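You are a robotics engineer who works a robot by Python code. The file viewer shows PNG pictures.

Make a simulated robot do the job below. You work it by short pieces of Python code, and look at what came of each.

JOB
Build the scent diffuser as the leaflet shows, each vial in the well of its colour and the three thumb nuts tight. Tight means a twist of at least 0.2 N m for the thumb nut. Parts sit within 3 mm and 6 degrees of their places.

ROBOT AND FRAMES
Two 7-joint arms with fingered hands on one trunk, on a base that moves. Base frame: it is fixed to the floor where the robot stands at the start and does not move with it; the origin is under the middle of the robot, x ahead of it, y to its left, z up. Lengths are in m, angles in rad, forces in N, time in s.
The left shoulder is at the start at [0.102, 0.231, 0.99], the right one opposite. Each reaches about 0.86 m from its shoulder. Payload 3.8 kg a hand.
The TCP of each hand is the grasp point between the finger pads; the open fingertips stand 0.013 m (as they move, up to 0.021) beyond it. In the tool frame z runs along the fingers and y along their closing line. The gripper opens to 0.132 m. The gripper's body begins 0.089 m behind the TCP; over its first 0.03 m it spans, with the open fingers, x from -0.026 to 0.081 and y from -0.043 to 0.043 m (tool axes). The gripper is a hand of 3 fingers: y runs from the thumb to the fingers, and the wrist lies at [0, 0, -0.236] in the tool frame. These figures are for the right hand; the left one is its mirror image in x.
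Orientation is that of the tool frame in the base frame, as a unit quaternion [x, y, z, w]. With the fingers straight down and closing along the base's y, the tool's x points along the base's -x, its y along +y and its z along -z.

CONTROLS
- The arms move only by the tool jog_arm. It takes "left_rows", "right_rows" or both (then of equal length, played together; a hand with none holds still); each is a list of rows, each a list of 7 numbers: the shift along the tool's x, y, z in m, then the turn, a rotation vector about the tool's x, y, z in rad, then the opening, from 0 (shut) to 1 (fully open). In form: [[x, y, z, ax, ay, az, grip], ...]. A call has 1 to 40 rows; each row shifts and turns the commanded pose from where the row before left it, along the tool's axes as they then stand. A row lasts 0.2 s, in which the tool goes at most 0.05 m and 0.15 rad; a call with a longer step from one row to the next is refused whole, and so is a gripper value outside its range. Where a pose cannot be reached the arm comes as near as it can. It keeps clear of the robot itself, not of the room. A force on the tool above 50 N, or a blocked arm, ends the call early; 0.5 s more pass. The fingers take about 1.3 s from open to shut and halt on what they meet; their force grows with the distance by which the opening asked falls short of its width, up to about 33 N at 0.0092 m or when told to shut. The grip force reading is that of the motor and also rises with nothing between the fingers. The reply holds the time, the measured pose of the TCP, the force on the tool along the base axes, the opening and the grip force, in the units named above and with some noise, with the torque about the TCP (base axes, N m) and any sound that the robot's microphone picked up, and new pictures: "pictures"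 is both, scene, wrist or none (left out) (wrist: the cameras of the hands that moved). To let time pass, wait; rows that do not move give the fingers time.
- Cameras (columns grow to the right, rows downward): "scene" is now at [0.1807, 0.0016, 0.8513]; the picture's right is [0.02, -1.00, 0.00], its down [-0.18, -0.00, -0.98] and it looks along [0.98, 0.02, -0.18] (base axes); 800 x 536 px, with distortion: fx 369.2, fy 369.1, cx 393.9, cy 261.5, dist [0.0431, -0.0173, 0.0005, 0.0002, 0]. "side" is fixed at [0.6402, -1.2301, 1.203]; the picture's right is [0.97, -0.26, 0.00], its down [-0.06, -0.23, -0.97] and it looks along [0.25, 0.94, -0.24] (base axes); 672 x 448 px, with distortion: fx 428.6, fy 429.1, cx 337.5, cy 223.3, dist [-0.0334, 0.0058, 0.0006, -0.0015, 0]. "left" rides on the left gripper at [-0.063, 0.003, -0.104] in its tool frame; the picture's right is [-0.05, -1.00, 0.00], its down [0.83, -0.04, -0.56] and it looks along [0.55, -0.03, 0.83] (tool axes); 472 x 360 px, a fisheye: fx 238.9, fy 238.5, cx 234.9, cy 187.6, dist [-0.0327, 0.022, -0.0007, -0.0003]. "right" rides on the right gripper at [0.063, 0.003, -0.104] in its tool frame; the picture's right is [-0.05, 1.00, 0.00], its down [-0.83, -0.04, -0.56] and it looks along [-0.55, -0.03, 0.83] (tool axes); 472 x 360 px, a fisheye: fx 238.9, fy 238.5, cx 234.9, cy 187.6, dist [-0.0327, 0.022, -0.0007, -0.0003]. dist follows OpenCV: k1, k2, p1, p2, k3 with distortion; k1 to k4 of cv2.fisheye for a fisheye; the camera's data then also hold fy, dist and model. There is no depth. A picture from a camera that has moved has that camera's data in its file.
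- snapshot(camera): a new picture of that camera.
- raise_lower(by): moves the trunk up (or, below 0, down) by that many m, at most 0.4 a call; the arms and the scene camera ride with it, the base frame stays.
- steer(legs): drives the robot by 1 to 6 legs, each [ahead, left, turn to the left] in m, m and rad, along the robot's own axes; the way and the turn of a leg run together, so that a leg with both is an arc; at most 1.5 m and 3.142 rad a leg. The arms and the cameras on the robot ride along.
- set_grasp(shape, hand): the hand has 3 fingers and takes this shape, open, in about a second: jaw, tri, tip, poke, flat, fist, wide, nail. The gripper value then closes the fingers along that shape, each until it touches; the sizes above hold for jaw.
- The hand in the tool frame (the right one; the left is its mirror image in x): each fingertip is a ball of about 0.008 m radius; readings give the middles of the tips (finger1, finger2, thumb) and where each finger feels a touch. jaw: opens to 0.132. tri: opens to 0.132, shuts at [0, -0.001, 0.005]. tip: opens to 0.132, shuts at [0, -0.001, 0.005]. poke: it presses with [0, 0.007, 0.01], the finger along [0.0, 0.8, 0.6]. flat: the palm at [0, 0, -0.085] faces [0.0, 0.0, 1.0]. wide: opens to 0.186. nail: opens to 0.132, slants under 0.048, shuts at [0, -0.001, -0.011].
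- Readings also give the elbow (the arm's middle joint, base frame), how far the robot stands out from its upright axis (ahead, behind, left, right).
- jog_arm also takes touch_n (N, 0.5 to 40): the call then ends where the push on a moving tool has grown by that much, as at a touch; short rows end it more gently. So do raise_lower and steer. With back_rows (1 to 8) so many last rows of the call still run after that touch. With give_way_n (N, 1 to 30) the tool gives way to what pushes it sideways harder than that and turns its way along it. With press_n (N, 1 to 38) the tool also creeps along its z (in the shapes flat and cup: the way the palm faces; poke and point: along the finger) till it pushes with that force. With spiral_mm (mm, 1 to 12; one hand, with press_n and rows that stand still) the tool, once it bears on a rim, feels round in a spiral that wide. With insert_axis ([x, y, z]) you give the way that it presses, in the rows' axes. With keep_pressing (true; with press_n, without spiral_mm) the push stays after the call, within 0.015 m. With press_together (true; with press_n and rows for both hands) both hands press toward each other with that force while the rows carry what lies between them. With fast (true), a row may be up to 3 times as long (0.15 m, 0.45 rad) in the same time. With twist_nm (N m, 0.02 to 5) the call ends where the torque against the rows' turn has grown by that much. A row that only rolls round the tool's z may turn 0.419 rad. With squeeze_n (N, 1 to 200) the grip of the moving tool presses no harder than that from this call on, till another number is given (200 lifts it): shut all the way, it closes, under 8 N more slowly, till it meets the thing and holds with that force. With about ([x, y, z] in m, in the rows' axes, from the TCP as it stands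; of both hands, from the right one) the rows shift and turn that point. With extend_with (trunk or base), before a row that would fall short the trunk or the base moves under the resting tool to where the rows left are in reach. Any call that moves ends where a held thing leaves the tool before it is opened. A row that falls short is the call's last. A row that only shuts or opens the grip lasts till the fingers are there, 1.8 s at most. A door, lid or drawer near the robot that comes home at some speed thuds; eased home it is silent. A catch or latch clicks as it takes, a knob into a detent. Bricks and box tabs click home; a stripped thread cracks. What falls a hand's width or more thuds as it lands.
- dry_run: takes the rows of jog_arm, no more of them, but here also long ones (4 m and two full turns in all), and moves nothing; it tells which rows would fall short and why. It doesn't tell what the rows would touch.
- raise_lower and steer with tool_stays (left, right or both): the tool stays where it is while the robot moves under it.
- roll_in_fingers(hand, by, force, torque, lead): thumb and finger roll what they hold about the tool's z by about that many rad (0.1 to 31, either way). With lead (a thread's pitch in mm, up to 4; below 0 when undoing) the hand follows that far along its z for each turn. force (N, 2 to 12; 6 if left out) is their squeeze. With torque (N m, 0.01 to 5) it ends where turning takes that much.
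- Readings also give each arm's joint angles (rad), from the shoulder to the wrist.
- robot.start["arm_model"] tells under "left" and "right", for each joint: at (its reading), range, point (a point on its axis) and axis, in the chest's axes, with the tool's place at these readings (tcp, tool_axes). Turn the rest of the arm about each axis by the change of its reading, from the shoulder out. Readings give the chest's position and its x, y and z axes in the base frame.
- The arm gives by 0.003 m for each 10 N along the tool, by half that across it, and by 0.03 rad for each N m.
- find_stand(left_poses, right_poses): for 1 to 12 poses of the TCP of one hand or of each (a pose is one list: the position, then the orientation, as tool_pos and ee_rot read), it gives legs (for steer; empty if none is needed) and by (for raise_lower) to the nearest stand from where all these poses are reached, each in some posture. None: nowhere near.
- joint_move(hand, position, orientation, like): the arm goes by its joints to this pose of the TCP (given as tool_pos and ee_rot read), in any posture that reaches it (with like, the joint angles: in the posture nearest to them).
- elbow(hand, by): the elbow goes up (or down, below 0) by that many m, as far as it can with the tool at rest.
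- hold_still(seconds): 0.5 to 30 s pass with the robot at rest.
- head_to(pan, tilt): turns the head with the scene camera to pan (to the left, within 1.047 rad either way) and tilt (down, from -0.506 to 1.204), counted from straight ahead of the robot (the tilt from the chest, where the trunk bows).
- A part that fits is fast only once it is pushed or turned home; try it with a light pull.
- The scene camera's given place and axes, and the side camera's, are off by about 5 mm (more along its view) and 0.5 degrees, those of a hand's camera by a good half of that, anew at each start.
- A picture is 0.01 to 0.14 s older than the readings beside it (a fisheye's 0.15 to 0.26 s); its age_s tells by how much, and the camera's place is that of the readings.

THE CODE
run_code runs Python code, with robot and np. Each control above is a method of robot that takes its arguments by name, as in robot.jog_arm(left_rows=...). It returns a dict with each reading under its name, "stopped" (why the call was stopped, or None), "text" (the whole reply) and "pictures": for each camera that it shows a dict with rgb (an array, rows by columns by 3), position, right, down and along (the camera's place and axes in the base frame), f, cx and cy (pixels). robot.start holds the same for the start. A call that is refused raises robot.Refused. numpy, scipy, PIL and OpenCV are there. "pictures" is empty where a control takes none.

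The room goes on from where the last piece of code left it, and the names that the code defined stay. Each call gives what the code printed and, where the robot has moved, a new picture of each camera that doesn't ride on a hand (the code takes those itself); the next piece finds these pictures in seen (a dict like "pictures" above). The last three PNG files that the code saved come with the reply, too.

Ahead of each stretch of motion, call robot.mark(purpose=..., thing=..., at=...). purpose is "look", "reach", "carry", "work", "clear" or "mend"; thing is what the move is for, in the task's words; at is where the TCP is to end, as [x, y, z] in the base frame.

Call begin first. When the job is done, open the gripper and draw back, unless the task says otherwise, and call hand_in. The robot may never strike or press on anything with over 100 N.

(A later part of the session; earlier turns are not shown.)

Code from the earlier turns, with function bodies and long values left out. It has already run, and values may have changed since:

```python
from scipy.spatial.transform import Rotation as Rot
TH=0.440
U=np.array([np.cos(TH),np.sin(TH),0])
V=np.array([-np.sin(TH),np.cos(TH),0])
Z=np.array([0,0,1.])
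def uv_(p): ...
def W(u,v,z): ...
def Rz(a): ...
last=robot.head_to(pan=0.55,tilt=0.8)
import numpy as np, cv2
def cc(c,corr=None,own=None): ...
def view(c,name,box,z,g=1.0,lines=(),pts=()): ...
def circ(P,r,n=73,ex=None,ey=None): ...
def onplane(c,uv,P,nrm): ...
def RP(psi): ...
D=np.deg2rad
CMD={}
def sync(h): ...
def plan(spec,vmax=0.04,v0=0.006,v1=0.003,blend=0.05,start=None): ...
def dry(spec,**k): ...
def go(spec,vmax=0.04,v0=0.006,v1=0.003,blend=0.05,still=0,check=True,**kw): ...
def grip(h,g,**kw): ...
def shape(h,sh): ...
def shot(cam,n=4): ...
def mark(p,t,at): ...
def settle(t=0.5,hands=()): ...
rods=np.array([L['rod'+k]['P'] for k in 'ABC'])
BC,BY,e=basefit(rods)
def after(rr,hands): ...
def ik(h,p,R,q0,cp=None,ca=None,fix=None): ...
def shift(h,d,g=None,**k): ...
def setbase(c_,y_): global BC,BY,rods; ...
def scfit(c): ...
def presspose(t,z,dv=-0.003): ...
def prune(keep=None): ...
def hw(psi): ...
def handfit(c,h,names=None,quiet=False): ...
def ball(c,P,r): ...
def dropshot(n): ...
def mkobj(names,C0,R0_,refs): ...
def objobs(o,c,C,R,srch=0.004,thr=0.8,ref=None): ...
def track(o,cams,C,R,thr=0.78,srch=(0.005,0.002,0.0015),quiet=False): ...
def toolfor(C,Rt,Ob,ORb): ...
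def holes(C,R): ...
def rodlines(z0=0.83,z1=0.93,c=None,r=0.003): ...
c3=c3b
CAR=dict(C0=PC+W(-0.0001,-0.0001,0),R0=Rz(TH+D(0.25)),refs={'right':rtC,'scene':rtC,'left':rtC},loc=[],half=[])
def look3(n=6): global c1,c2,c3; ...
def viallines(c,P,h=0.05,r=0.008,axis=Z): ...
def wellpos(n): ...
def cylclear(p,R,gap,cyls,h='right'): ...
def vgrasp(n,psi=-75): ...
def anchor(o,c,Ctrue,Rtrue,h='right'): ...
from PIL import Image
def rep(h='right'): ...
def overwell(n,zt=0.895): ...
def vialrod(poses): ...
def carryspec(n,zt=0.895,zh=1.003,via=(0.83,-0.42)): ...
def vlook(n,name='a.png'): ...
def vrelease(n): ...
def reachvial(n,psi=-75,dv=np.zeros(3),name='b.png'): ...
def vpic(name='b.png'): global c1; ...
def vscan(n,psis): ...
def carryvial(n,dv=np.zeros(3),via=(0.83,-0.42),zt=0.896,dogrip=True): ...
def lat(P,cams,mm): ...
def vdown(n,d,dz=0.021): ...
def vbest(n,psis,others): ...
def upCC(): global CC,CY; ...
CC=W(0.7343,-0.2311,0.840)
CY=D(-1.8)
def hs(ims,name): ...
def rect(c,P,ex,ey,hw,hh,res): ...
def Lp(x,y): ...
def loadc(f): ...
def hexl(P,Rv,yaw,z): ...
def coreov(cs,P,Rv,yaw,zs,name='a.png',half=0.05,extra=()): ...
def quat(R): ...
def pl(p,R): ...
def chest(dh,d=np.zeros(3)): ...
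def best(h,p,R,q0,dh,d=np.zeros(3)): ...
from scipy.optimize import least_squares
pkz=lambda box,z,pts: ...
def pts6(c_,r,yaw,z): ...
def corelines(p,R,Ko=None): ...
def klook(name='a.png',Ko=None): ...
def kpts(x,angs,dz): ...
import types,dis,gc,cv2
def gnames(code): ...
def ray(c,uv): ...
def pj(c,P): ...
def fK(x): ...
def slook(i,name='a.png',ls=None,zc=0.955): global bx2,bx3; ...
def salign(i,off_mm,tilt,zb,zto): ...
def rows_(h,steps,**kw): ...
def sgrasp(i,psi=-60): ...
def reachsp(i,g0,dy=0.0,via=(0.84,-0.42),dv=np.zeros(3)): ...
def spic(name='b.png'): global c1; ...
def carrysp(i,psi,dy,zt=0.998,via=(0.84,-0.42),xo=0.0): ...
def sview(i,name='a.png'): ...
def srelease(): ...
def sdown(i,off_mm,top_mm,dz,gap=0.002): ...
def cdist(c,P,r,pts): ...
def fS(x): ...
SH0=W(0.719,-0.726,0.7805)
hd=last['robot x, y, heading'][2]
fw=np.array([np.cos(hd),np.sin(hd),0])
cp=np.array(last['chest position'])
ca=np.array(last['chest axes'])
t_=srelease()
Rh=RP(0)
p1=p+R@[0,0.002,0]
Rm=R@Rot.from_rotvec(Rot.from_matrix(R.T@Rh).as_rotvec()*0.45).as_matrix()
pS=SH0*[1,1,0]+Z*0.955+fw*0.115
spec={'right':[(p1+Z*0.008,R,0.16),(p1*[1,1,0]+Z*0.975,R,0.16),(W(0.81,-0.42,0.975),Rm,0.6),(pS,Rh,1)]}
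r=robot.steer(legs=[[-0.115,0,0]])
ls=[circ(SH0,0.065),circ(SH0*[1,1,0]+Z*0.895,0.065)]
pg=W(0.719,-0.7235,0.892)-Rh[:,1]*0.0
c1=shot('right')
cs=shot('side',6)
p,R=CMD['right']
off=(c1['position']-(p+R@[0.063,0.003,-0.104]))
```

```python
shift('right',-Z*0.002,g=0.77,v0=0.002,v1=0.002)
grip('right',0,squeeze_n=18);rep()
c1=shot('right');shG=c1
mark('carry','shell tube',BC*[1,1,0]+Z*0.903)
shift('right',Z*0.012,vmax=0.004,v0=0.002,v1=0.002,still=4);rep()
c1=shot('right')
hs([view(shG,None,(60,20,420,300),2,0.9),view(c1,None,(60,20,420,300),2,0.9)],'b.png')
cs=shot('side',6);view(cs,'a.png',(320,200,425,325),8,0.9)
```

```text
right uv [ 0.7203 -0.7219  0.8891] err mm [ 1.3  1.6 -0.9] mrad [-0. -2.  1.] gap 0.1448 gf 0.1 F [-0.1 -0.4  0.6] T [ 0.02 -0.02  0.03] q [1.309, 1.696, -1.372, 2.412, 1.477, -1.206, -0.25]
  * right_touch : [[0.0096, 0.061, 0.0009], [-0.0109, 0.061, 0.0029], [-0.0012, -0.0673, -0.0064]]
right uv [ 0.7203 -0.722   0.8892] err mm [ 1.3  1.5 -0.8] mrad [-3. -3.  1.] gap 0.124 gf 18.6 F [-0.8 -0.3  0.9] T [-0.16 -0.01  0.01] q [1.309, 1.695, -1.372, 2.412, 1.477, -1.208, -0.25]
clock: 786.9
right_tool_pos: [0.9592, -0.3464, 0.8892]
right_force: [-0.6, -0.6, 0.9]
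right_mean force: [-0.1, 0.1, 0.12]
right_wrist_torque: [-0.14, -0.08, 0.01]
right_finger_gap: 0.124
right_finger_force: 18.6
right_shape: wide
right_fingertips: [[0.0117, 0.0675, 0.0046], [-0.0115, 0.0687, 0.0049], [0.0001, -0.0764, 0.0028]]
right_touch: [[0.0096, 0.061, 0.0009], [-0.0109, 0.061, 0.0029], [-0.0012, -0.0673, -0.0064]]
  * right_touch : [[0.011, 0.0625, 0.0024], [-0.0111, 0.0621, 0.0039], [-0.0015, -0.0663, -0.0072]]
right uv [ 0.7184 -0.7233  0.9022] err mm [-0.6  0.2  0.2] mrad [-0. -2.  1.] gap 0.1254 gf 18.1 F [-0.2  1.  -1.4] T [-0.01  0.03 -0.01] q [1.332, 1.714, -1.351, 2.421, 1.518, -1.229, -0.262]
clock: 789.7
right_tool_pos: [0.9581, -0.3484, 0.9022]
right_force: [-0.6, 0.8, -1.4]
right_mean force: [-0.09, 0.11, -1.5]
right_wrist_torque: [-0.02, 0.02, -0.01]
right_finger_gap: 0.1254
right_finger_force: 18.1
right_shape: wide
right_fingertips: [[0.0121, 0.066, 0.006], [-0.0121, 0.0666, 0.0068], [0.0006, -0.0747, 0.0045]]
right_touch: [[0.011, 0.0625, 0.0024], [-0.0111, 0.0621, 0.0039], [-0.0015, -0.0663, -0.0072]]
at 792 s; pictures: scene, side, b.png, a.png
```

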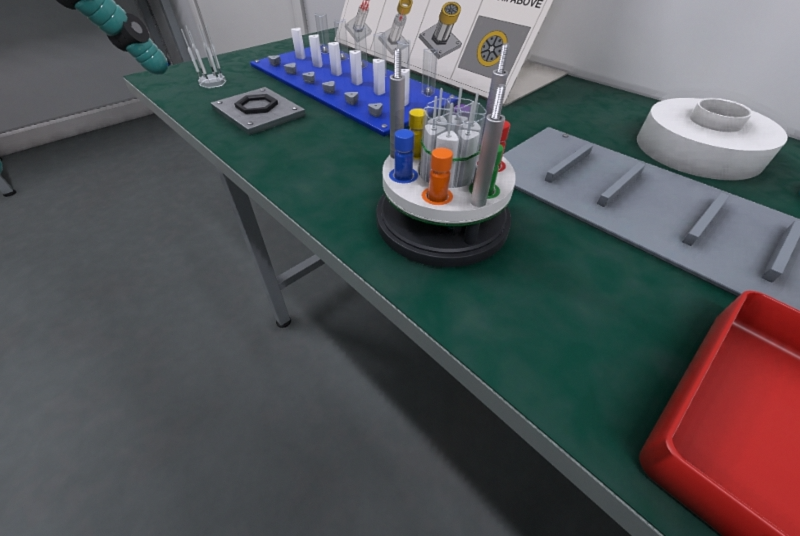

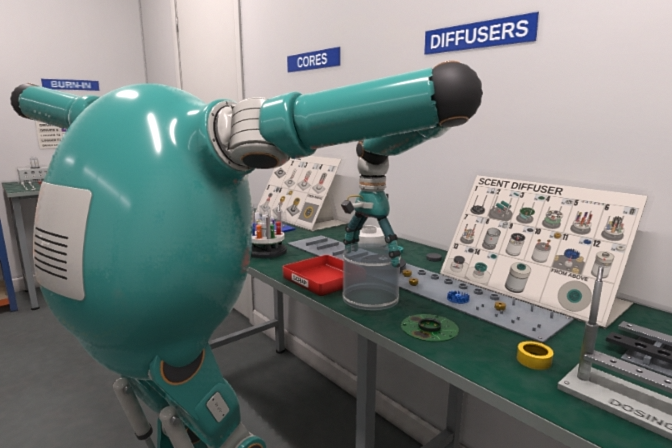

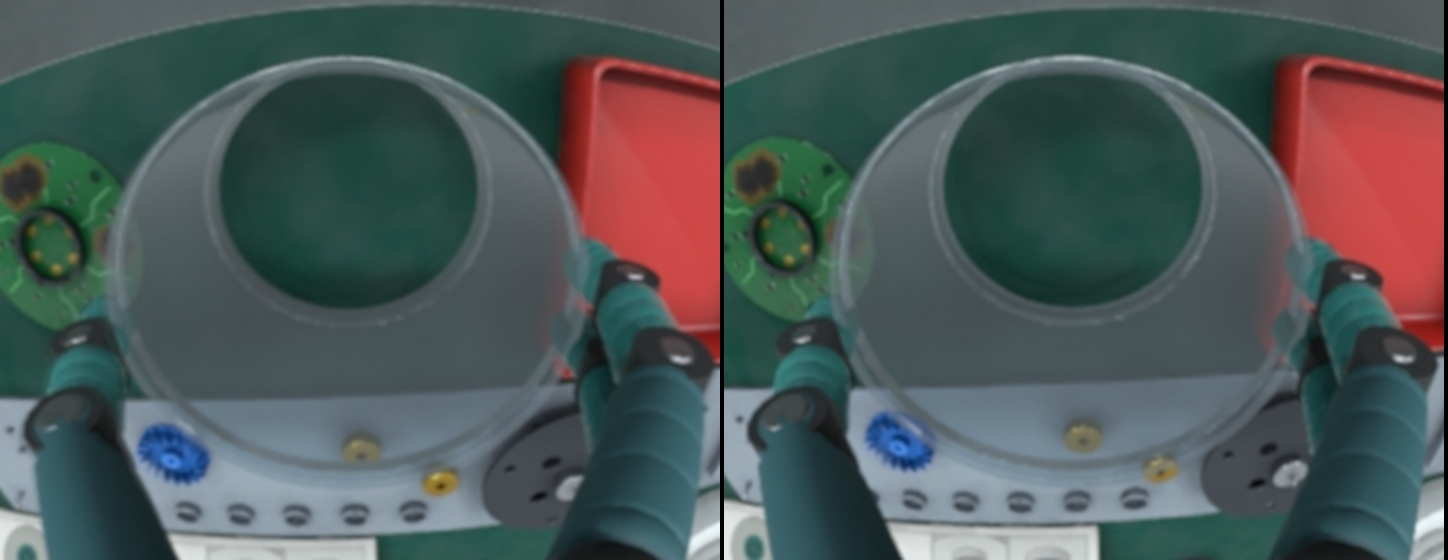

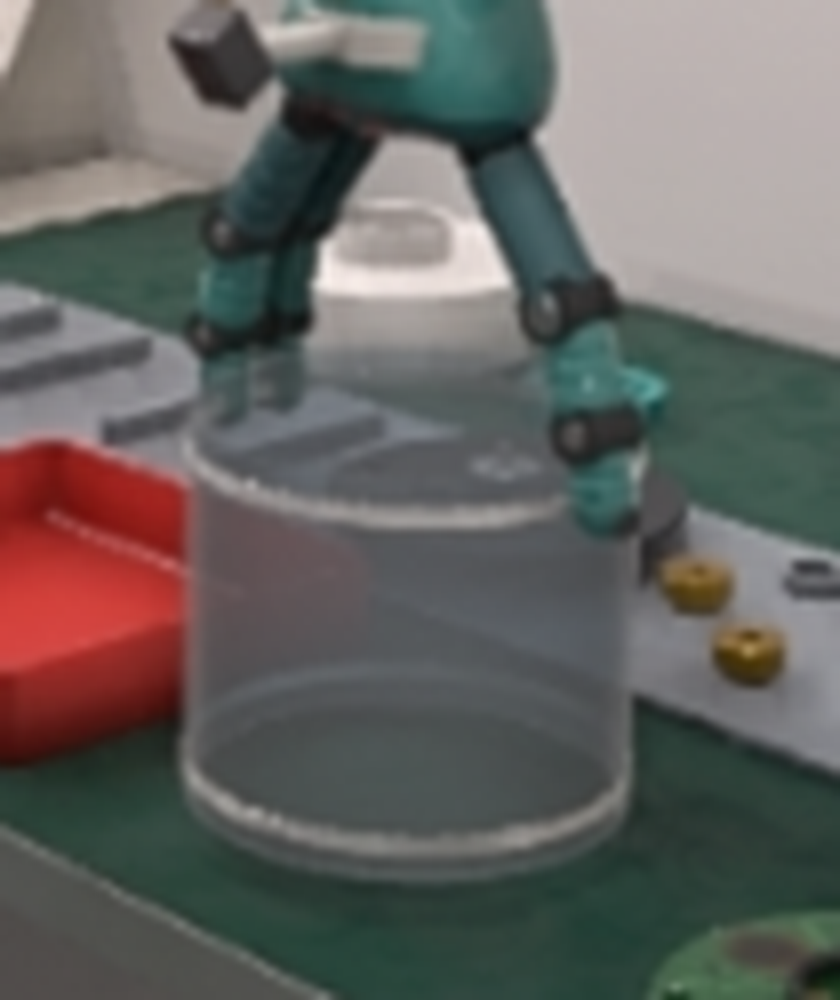

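```python
shL=c1
r=robot.head_to(pan=0.37,tilt=0.22);after(r,['right'])
c1=shot('right')
def gshift(a,b,box):
    A=cv2.cvtColor(np.asarray(a['rgb']).astype(np.float32)[box[1]:box[3],box[0]:box[2]],cv2.COLOR_RGB2GRAY);B=cv2.cvtColor(np.asarray(b['rgb']).astype(np.float32)[box[1]:box[3],box[0]:box[2]],cv2.COLOR_RGB2GRAY)
    M=np.eye(2,3,dtype=np.float32);cc_,M=cv2.findTransformECC(A,B,M,cv2.MOTION_TRANSLATION);return M[:,2].round(2),round(cc_,3)
print(gshift(shL,c1,(150,110,320,190)),gshift(shG,c1,(150,110,320,190)))
c2=shot('scene',8);scW=c2
print(uv_(track(CAR,[c2],CC,Rz(TH+CY),quiet=True)[0]))
ls=[circ(BC*[1,1,0]+Z*0.7935,0.065),circ(BC*[1,1,0]+Z*0.7805,0.065),circ(CC,0.059)]+[circ(r_*[1,1,0]+Z*0.93,0.003) for r_ in rods]
x2,y2=pj(c2,BC*[1,1,0]+Z*0.85).ravel()
view(c2,'a.png',(int(x2-110),int(y2-130),int(x2+110),int(y2+130)),4,0.8,lines=ls)
p,R=CMD['right'];SO=np.array([0,-0.0012,0])
pt=BC*[1,1,0]-Rh@SO
spec={'right':[(p+Z*0.03,R,0),(W(0.76,-0.66,1.0),Rh,0),(W(0.77,-0.42,1.06),Rh,0),(pt+Z*1.06,Rh,0),(pt+Z*1.0,Rh,0)]}
k=dict(blend=[0.02,0.06,0.06,0.008],v0=0.003,v1=0.002,vmax=0.025)
print(dry(spec,**k))
_,poses=plan(spec,**k)
for p_,R_,g_ in poses['right']: print(uv_(p_).round(3),end=' ')
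```

```text
* right_touch : [[0.0113, 0.0611, 0.0029], [-0.0112, 0.0613, 0.0044], [-0.0014, -0.068, -0.0066]]
right uv [ 0.7184 -0.7233  0.902 ] err mm [-0.6  0.2  0. ] mrad [-0. -2.  1.] gap 0.1236 gf 18.0 F [ 0.7 -0.2 -1.8] T [-0.    0.02 -0.01] q [1.332, 1.714, -1.351, 2.421, 1.518, -1.227, -0.262]
(array([-2.51,  0.43], dtype=float32), 0.969) (array([-2.21, -1.35], dtype=float32), 0.971)
[ 0.7343 -0.2311  0.84  ]
(28, 'every row is in reach')
[ 0.719 -0.724  0.902] [ 0.719 -0.724  0.91 ] [ 0.72  -0.722  0.929] [ 0.728 -0.71   0.947] [ 0.738 -0.695  0.963] [ 0.747 -0.679  0.978] [ 0.754 -0.661  0.991] [ 0.759 -0.642  1.002] [ 0.761 -0.62   1.01 ] [ 0.763 -0.597  1.016] [ 0.764 -0.573  1.022] [ 0.765 -0.55   1.027] [ 0.766 -0.527  1.033] [ 0.767 -0.503  1.039] [ 0.768 -0.48   1.045] [ 0.768 -0.457  1.05 ] [ 0.767 -0.433  1.055] [ 0.766 -0.41   1.058] [ 0.763 -0.386  1.059] [ 0.759 -0.362  1.06 ] [ 0.755 -0.339  1.06 ] [ 0.751 -0.315  1.06 ] [ 0.746 -0.291  1.06 ] [ 0.742 -0.267  1.06 ] [ 0.738 -0.244  1.06 ] [ 0.735 -0.229  1.05 ] [ 0.735 -0.229  1.026] [ 0.735 -0.229  1.008] [ 0.735 -0.229  1.   ]
at 801 s; pictures: scene, side, a.png
```

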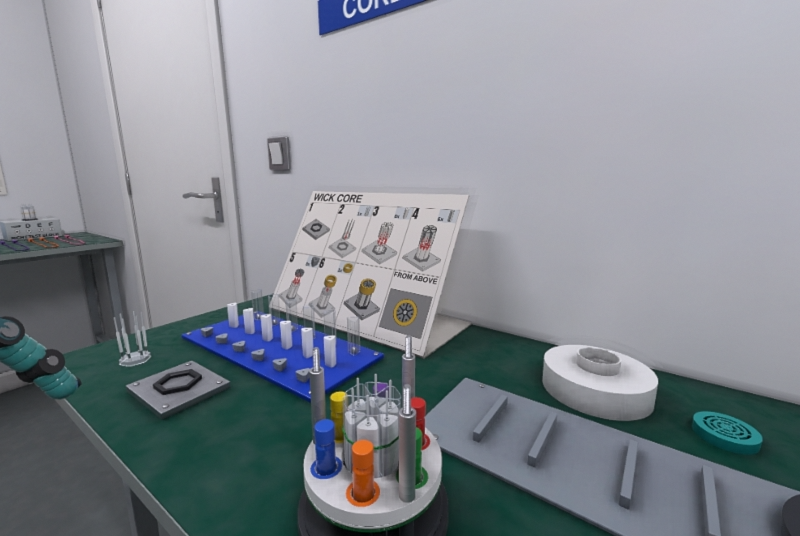

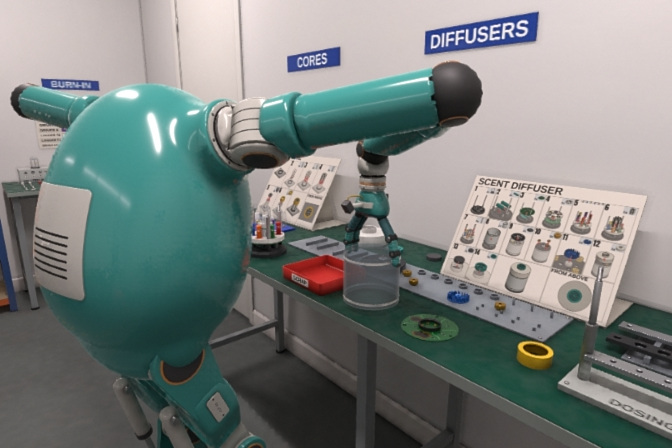

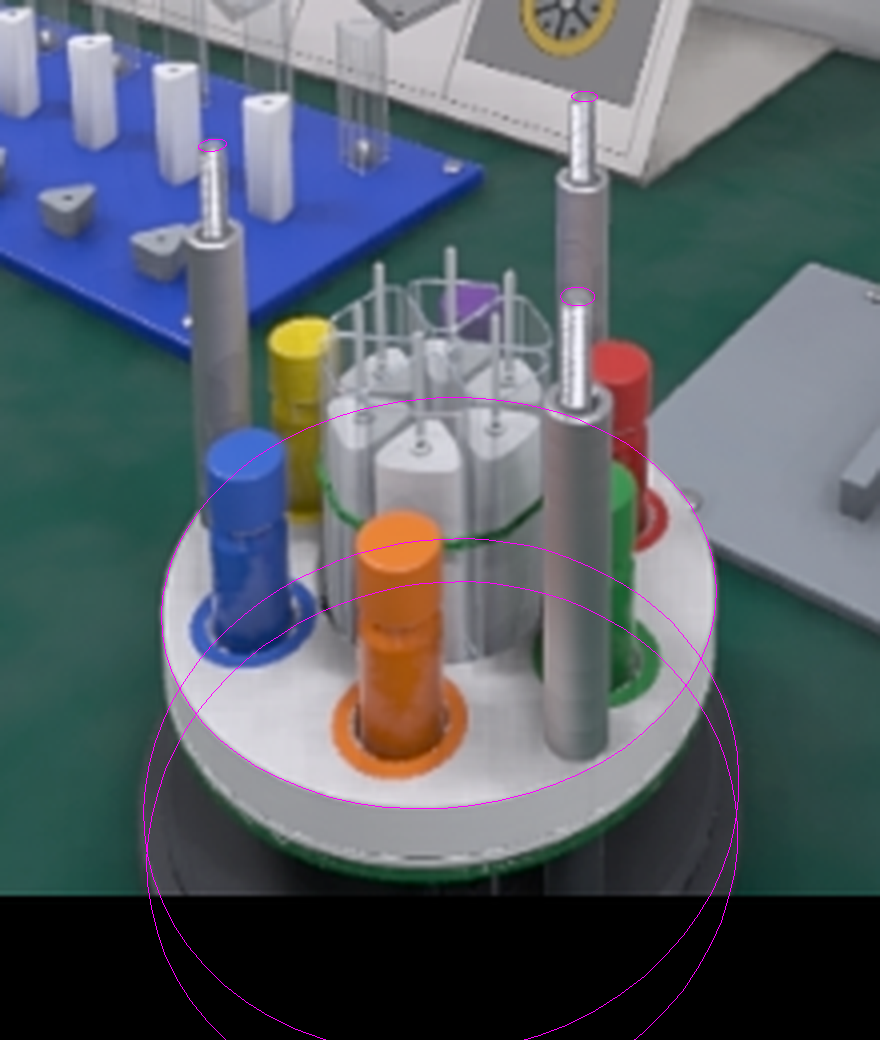

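```python
shM=c1
r=robot.head_to(pan=0.37,tilt=0.45);after(r,['right']);print(last['right_fingertips'],last['clock'])
c1=shot('right')
print(gshift(shM,c1,(150,110,320,190)),gshift(shL,c1,(150,110,320,190)))
def shfit(c,inner_b,outer_t):
    p,R=c['tool']['right'];cq=cc(c)
hs([view(shL,None,(60,20,420,300),2,0.9),view(c1,None,(60,20,420,300),2,0.9)],'b.png')
cs=shot('side',6);view(cs,'a.png',(320,200,425,325),8,0.9,lines=[circ(SH0+Z*0.012,0.065),circ(SH0+Z*0.1265,0.065)])
```

```text
* right_touch : [[0.0113, 0.0608, 0.0036], [-0.0111, 0.061, 0.0045], [-0.0012, -0.0678, -0.0066]]
right uv [ 0.7184 -0.7233  0.9021] err mm [-0.6  0.2  0.1] mrad [-0. -2.  1.] gap 0.1236 gf 18.4 F [ 0.1 -0.3 -1.6] T [0.02 0.   0.04] q [1.332, 1.714, -1.351, 2.421, 1.518, -1.227, -0.262]
[[0.0118, 0.0656, 0.0062], [-0.0119, 0.0655, 0.0055], [-0.0003, -0.0758, 0.0029]] 806.8
(array([ 0.01, -0.  ], dtype=float32), 1.0) (array([-2.51,  0.42], dtype=float32), 0.968)
at 810 s; pictures: scene, side, b.png, a.png
```

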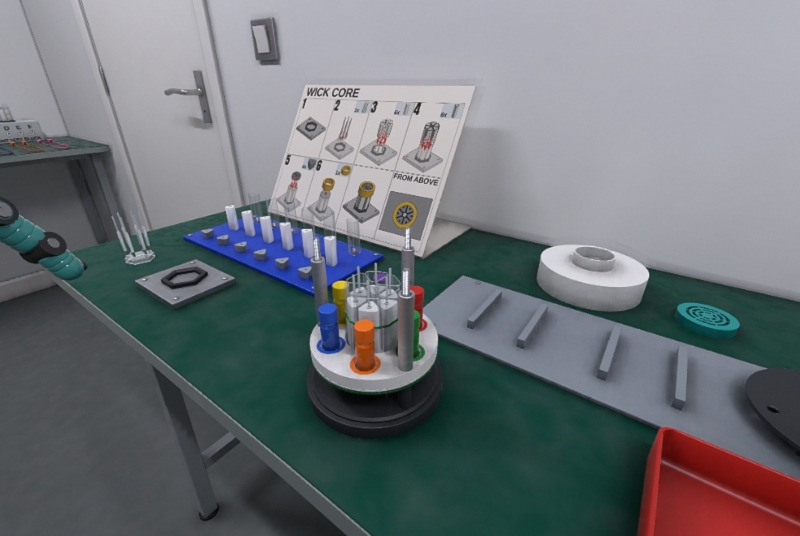

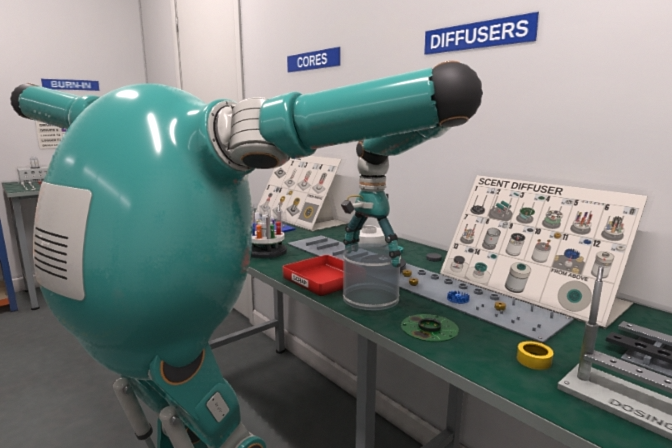

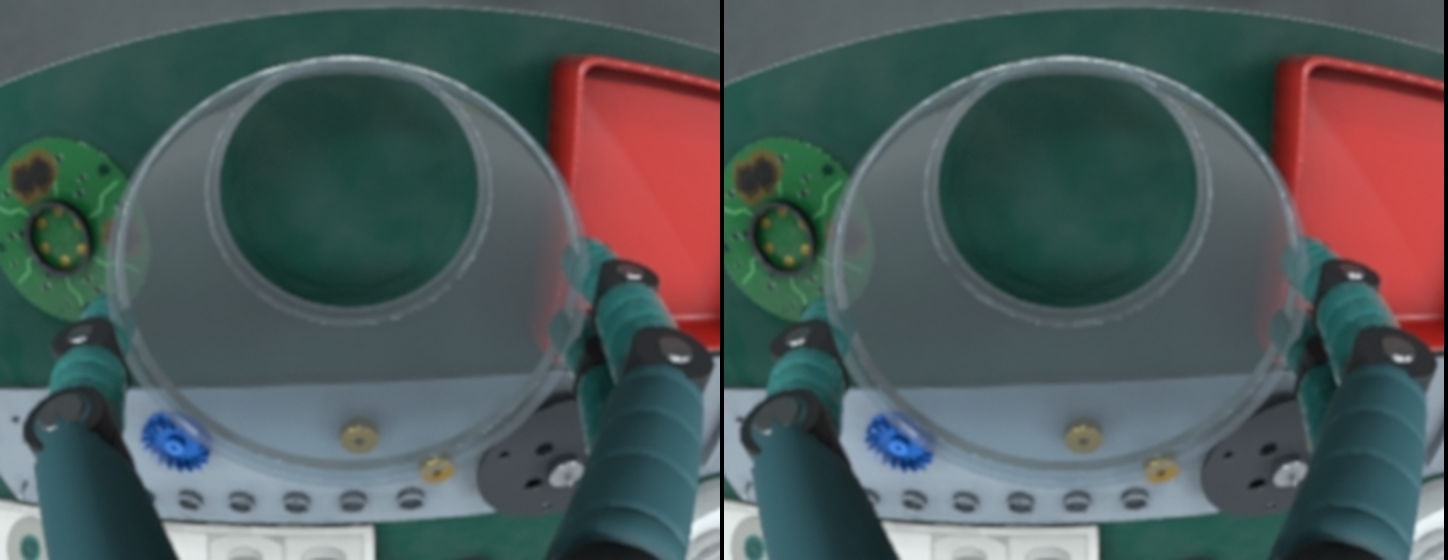

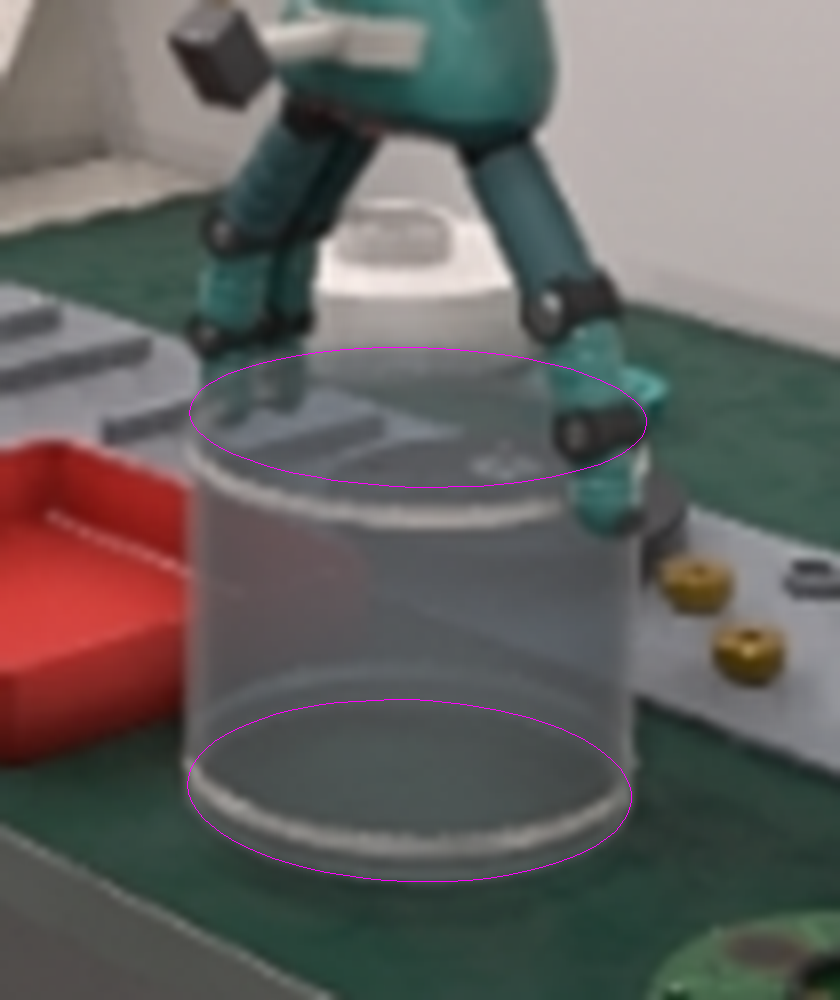

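```python
def edgefit(c,P,r,ex,ey,angs,sign,w=3.0):
    g_=cv2.GaussianBlur(cv2.cvtColor(np.asarray(c['rgb']).astype(np.float32),cv2.COLOR_RGB2GRAY),(0,0),0.5);out=[]
    from scipy.ndimage import map_coordinates
    for a in angs:
        e=np.cos(a)*ex+np.sin(a)*ey;q=pj(c,np.array([P+e*r,P+e*(r+0.001)]));n_=q[1]-q[0];n_/=np.linalg.norm(n_)
        ts=np.arange(-w,w+0.01,0.1);pts=q[0]+ts[:,None]*n_;v_=map_coordinates(g_,pts[:,::-1].T,order=3);dv=np.gradient(v_)*sign;i=dv.argmax()
        if 0<i<len(ts)-1: out.append(pts[i])
    return np.array(out)
def inhand(c):
    p,R=c['tool']['right'];return p+(c['position']-(p+R@[0.063,0.003,-0.104])),R
def shellfit(c,x0,ri=0.0618):
    p,R=inhand(c);x=np.array(x0,float)
    for it in range(2):
        B=p+R@x[:3];pts=edgefit(c,B,ri,R[:,0],R[:,1],np.radians(np.arange(60,301,6)),+1,w=4 if it==0 else 2)
        s=least_squares(lambda y:cdist2(c,p+R@y,ri,R,pts),x,loss='soft_l1',f_scale=0.3,diff_step=None,x_scale=1e-3);x=s.x
    return x,np.abs(s.fun).mean(),len(pts)
def cdist2(c,P,r,R,pts):
    cq=cc(c);Q=np.array([onplane(cq,q,P,R[:,2]) for q in pts]);return (np.linalg.norm(Q-P,axis=1)-r)*1000
print(shellfit(shG,[0,0,0.109]),shellfit(c1,[0,-0.002,0.11]))
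```

```text
(array([ 0.0025, -0.0007,  0.1084]), np.float64(0.11158613303093486), 40) (array([ 0.0032, -0.0025,  0.108 ]), np.float64(0.08496928199669662), 38)
at 810 s; pictures: none, as the robot has not moved
```

```python
p,R=CMD['right'];SO=np.array([0.0025,-0.0025,0.108])
pt=BC*[1,1,0]-(Rh@SO)*[1,1,0]
spec={'right':[(p+Z*0.03,R,0),(W(0.76,-0.66,1.0),Rh,0),(W(0.77,-0.42,1.058),Rh,0),(pt+Z*1.056,Rh,0),(pt+Z*1.043,Rh,0)]}
k=dict(blend=[0.02,0.06,0.06,0.006],v0=0.003,v1=0.002,vmax=0.025)
go(spec,still=2,**k)
def shlook(name='a.png'):
    look3();x,e,n_=shellfit(c1,SO);print('in hand',x.round(4),round(e,2),n_)
    p,R=CMD['right'];B=p+R@x
    ls=[circ(B,0.065),circ(B+Z*0.115,0.065),circ(CC,0.059)]
    x2,y2=pj(c2,B+Z*0.02).ravel();x3,y3=pj(c3,B+Z*0.02).ravel()
    hs([view(c2,None,(int(x2-110),int(y2-130),int(x2+110),int(y2+110)),4,0.9,lines=ls),view(c3,None,(int(x3-68),int(y3-70),int(x3+68),int(y3+90)),6,0.9,lines=ls)],name)
    view(c1,'b.png',(130,30,340,230),5,0.9)
    return x
xs=shlook()
pt_true=anchor(CAR,c1,CC,Rz(TH+CY))
```

```text
* right_touch : [[0.0114, 0.06, 0.0026], [-0.0115, 0.0607, 0.005], [-0.0008, -0.0685, -0.0072]]
right uv [ 0.7367 -0.2277  1.0425] err mm [-0.7  0.5 -0.5] mrad [-3. -3.  1.] gap 0.1229 gf 18.1 F [-0.5  0.3 -1.5] T [-0.02 -0.    0.  ] q [2.042, 0.161, -1.293, 0.993, 1.773, -1.637, -0.028]
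in hand [ 0.0057 -0.0017  0.1079] 0.94 35
true-cmd [-0.6 -2.   0.2] true-read [ 0.1 -2.6  0.7]
at 823 s; pictures: scene, side, a.png, b.png
```

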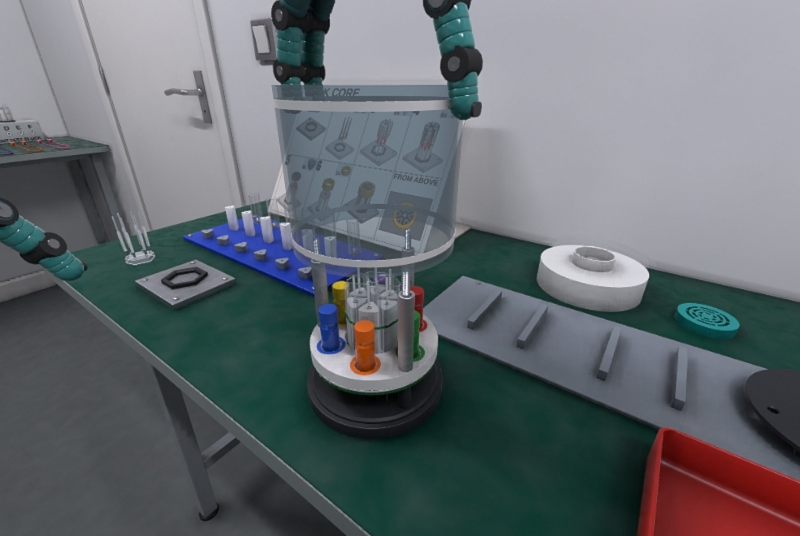

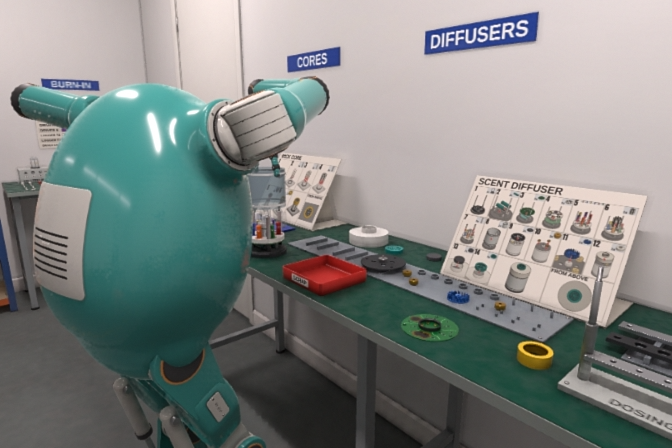

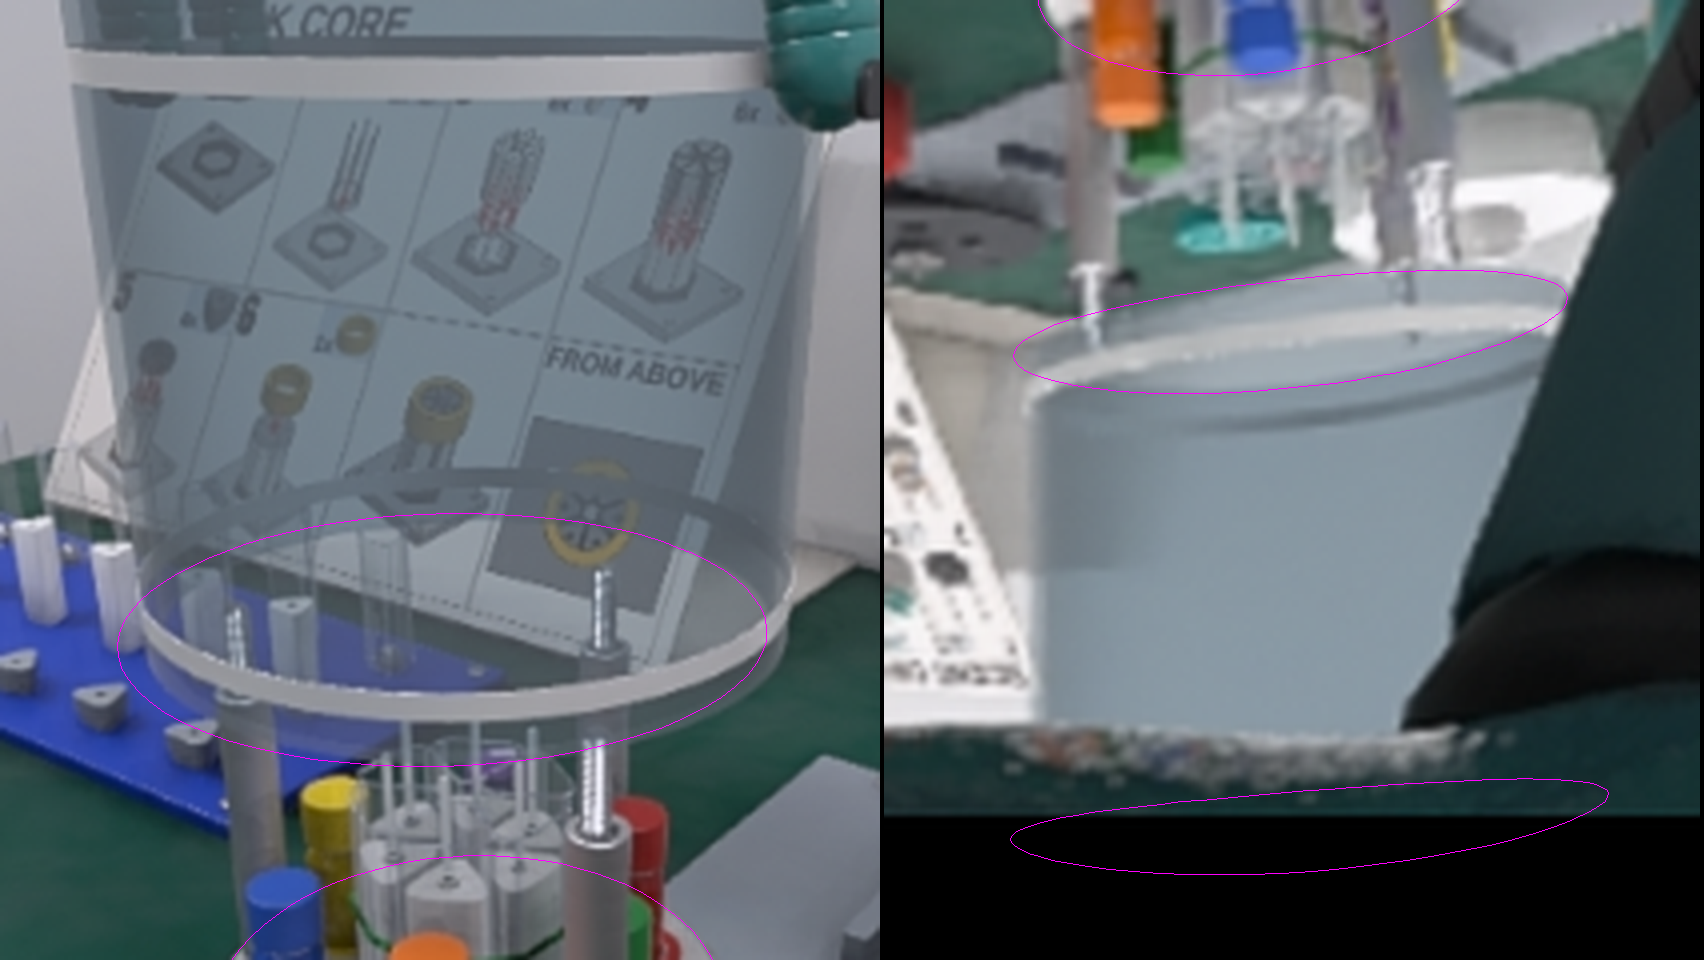

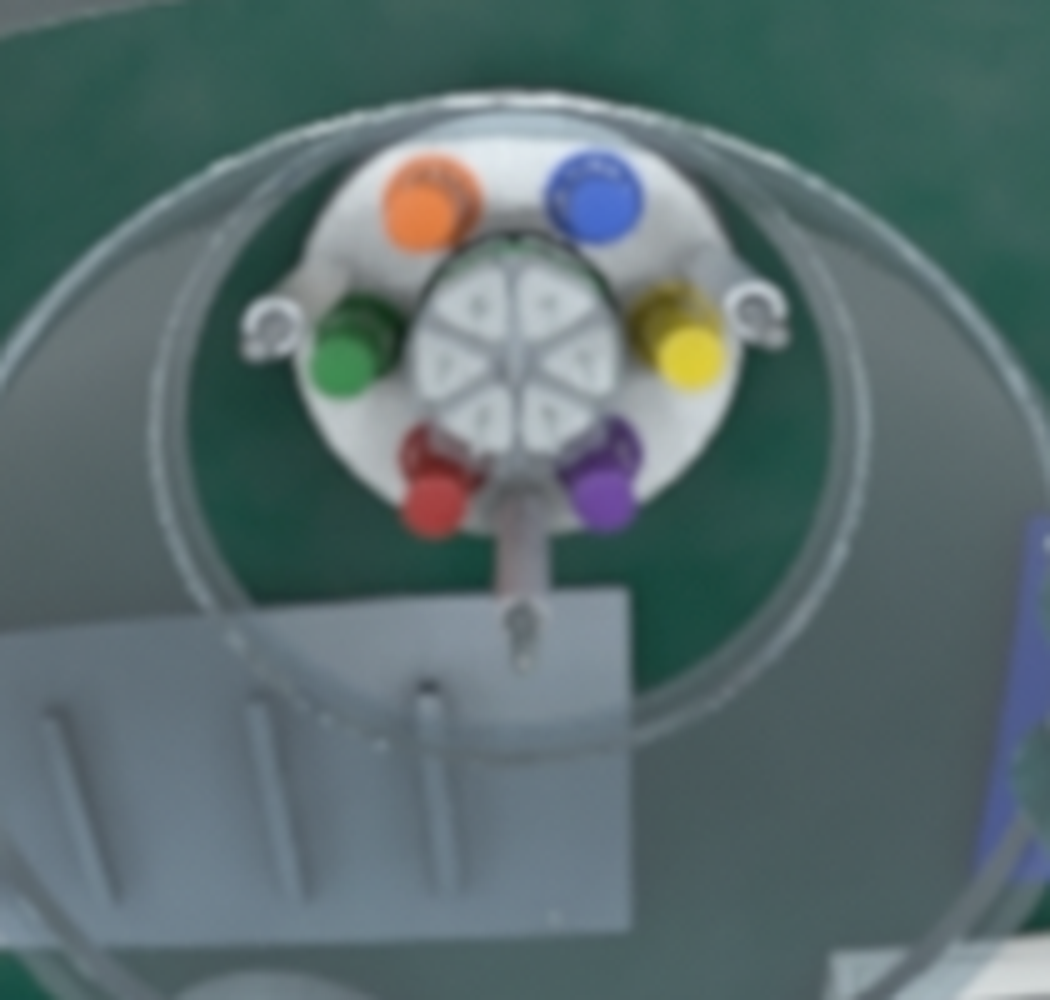

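```python
def shellfit2(c,x0,ri=0.0618):
    p,R=inhand(c);x=np.array(x0,float)
    for it in range(2):
        B=p+R@x
        pts=np.vstack([edgefit(c,B,ri,R[:,0],R[:,1],np.radians(np.r_[50:150:5,245:310:5]),+1,w=2.5 if it==0 else 1.5),edgefit(c,B,ri,R[:,0],R[:,1],np.radians(np.r_[165:225:5]),-1,w=2.5 if it==0 else 1.5)])
        s=least_squares(lambda y:cdist2(c,p+R@y,ri,R,pts),x,loss='soft_l1',f_scale=0.3,x_scale=1e-3);x=s.x
    return x,np.abs(s.fun).mean(),len(pts)
xs,e,n_=shellfit2(c1,[0.003,-0.003,0.108]);print(xs,e,n_)
Rr=c1['tool']['right'][1];Bt=pt_true+Rr@xs;print('foot by hand cam',uv_(Bt),(uv_(Bt-BC)*1000).round(1)[:2])
# scene: beads
def beadpts(c,P,r,dz,angs,sign,w=2.5):
    from scipy.ndimage import map_coordinates
    g_=cv2.cvtColor(np.asarray(c['rgb']).astype(np.float32),cv2.COLOR_RGB2GRAY);out=[]
    for a in angs:
        e=np.cos(a)*U+np.sin(a)*V;q=pj(c,np.array([P+e*r+Z*dz,P+e*r+Z*(dz+0.001)]));n_=q[1]-q[0];n_/=np.linalg.norm(n_)
        ts=np.arange(-w,w+0.01,0.1);pts=q[0]+ts[:,None]*n_;v_=map_coordinates(g_,pts[:,::-1].T,order=3);dv=np.gradient(v_)*sign;i=dv.argmax()
        if 0<i<len(ts)-1: out.append(pts[i])
    return np.array(out)
B=Bt
ls=[circ(B,0.0645),circ(B+Z*0.008,0.066),circ(B+Z*0.012,0.066),circ(B+Z*0.103,0.066),circ(B+Z*0.107,0.066),circ(B+Z*0.115,0.0645)]
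view(c2,'a.png',(260,70,480,285),6,0.9,lines=ls)
```

```text
[ 0.0028 -0.0024  0.1081] 0.16568313158971076 34
foot by hand cam [ 0.7344 -0.233   0.9351] [-0.5 -2.3]
at 823 s; pictures: a.png
```

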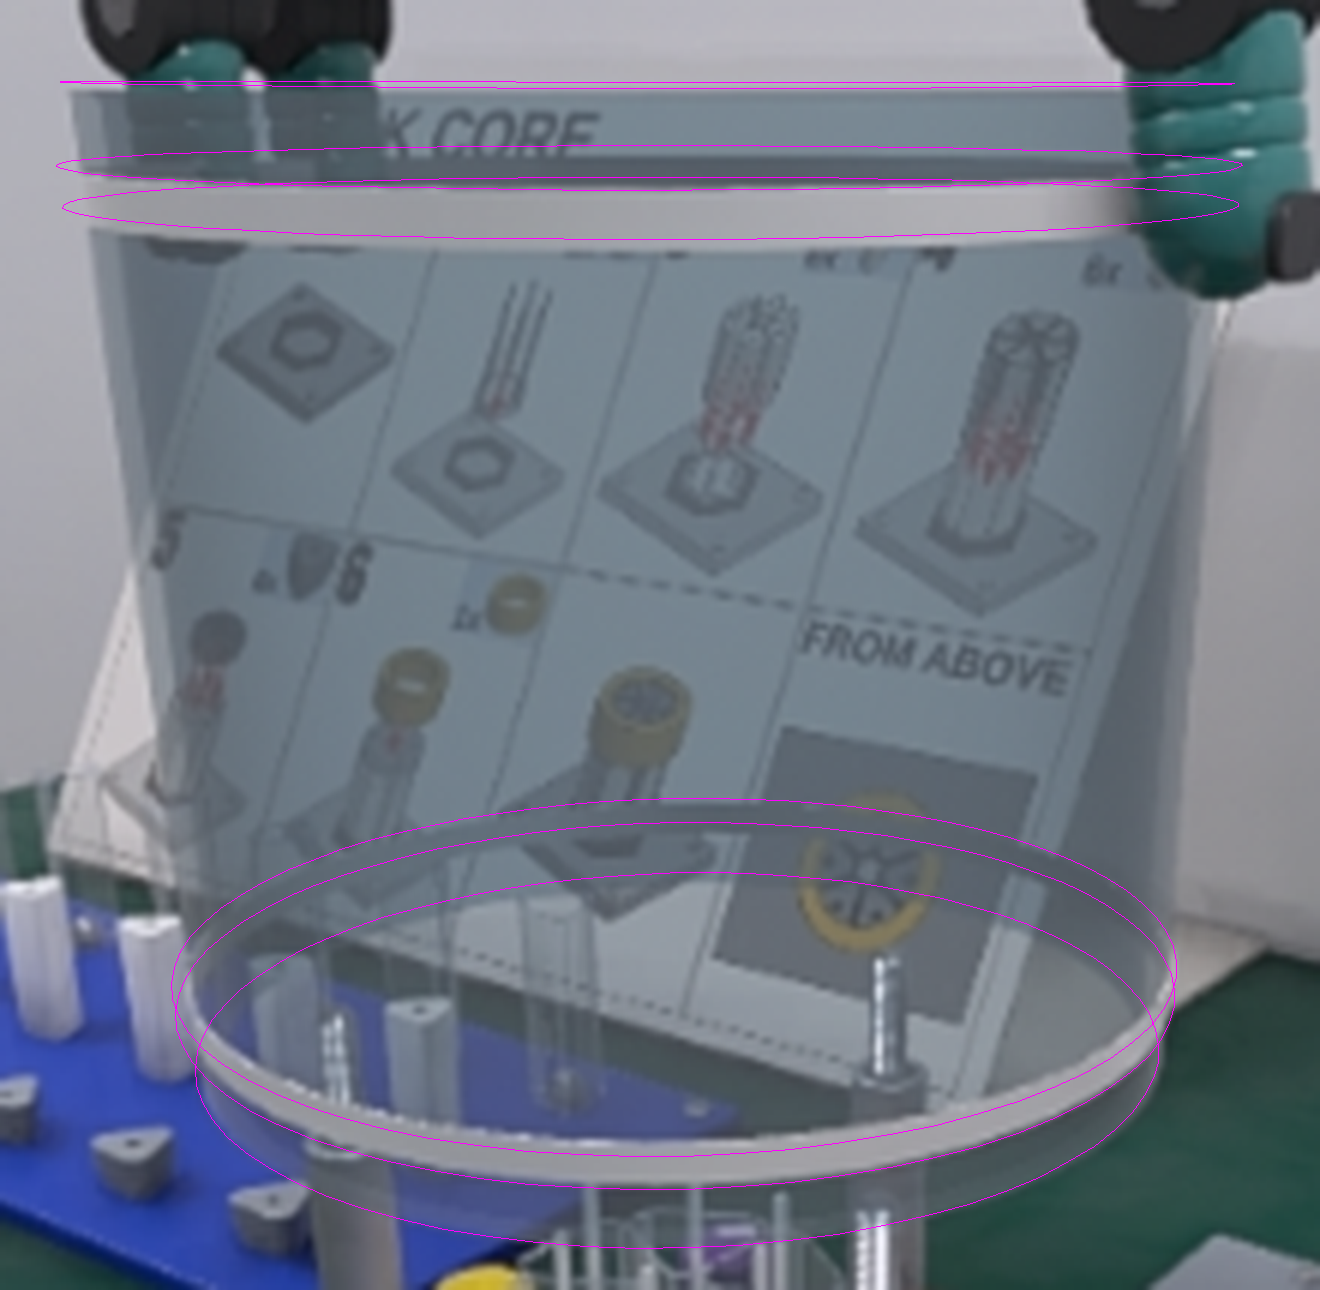

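```python
p,R=CMD['right'];d=U*0.0002+V*0.0024
go({'right':[(p+d-Z*0.006,R,0),(p+d-Z*0.144,R,0)]},vmax=0.005,v0=0.002,v1=0.001,blend=0.002,touch_n=3.5)
settle(0.5,['right']);rep()
look3();B=BC*[1,1,0]+Z*0.7935
ls=[circ(B,0.0645),circ(B+Z*0.008,0.066),circ(B+Z*0.0125,0.066),circ(B+Z*0.1145,0.0645)]
x2,y2=pj(c2,B+Z*0.05).ravel();x3,y3=pj(c3,B+Z*0.05).ravel()
hs([view(c2,None,(int(x2-100),int(y2-110),int(x2+100),int(y2+115)),5,0.8,lines=ls),view(c3,None,(int(x3-70),int(y3-85),int(x3+70),int(y3+85)),6,0.8,lines=ls)],'a.png')
```

```text
STOPPED: stopped in row 30 (right hand): the force on the tool changed by as much as was asked; the commanded pose now lies on the row's line, as far along as the tool got
  * right_touch : [[0.0117, 0.0605, 0.0041], [-0.0115, 0.0605, 0.0053], [-0.0005, -0.0681, -0.0069]]
  * stopped in row 30 (right hand) : the force on the tool changed by as much as was asked; the commanded pose now lies on the row's line, as far along as the tool got
right uv [ 0.7379 -0.2238  0.9044] err mm [0.3 2.  5.4] mrad [-0. -2.  1.] gap 0.1224 gf 18.0 F [-0.4  0.6 -1.3] T [ 0.   -0.02 -0.06] q [1.84, 0.091, -1.426, 1.014, 1.646, -1.436, -0.009]
  * right_touch : [[0.0117, 0.0601, 0.0033], [-0.0105, 0.0602, 0.0046], [0.0001, -0.0676, -0.008]]
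right uv [ 0.738  -0.2239  0.9043] err mm [ 0.2 -0.1 -0.1] mrad [0. 0. 0.] gap 0.1224 gf 17.9 F [ 0.7 -0.3 -0.9] T [ 0.05 -0.    0.01] q [1.84, 0.091, -1.428, 1.012, 1.646, -1.435, -0.009]
clock: 834.3
right_tool_pos: [0.7631, 0.1118, 0.9043]
right_force: [0.8, 0.0, -0.9]
right_mean force: [-0.55, -0.27, -0.81]
right_wrist_torque: [0.05, 0.02, 0.01]
right_finger_gap: 0.1224
right_finger_force: 17.9
right_shape: wide
right_fingertips: [[0.0121, 0.065, 0.0065], [-0.0114, 0.0649, 0.0067], [-0.0001, -0.0763, 0.0037]]
right_touch: [[0.0117, 0.0601, 0.0033], [-0.0105, 0.0602, 0.0046], [0.0001, -0.0676, -0.008]]
at 838 s; pictures: scene, side, a.png
```

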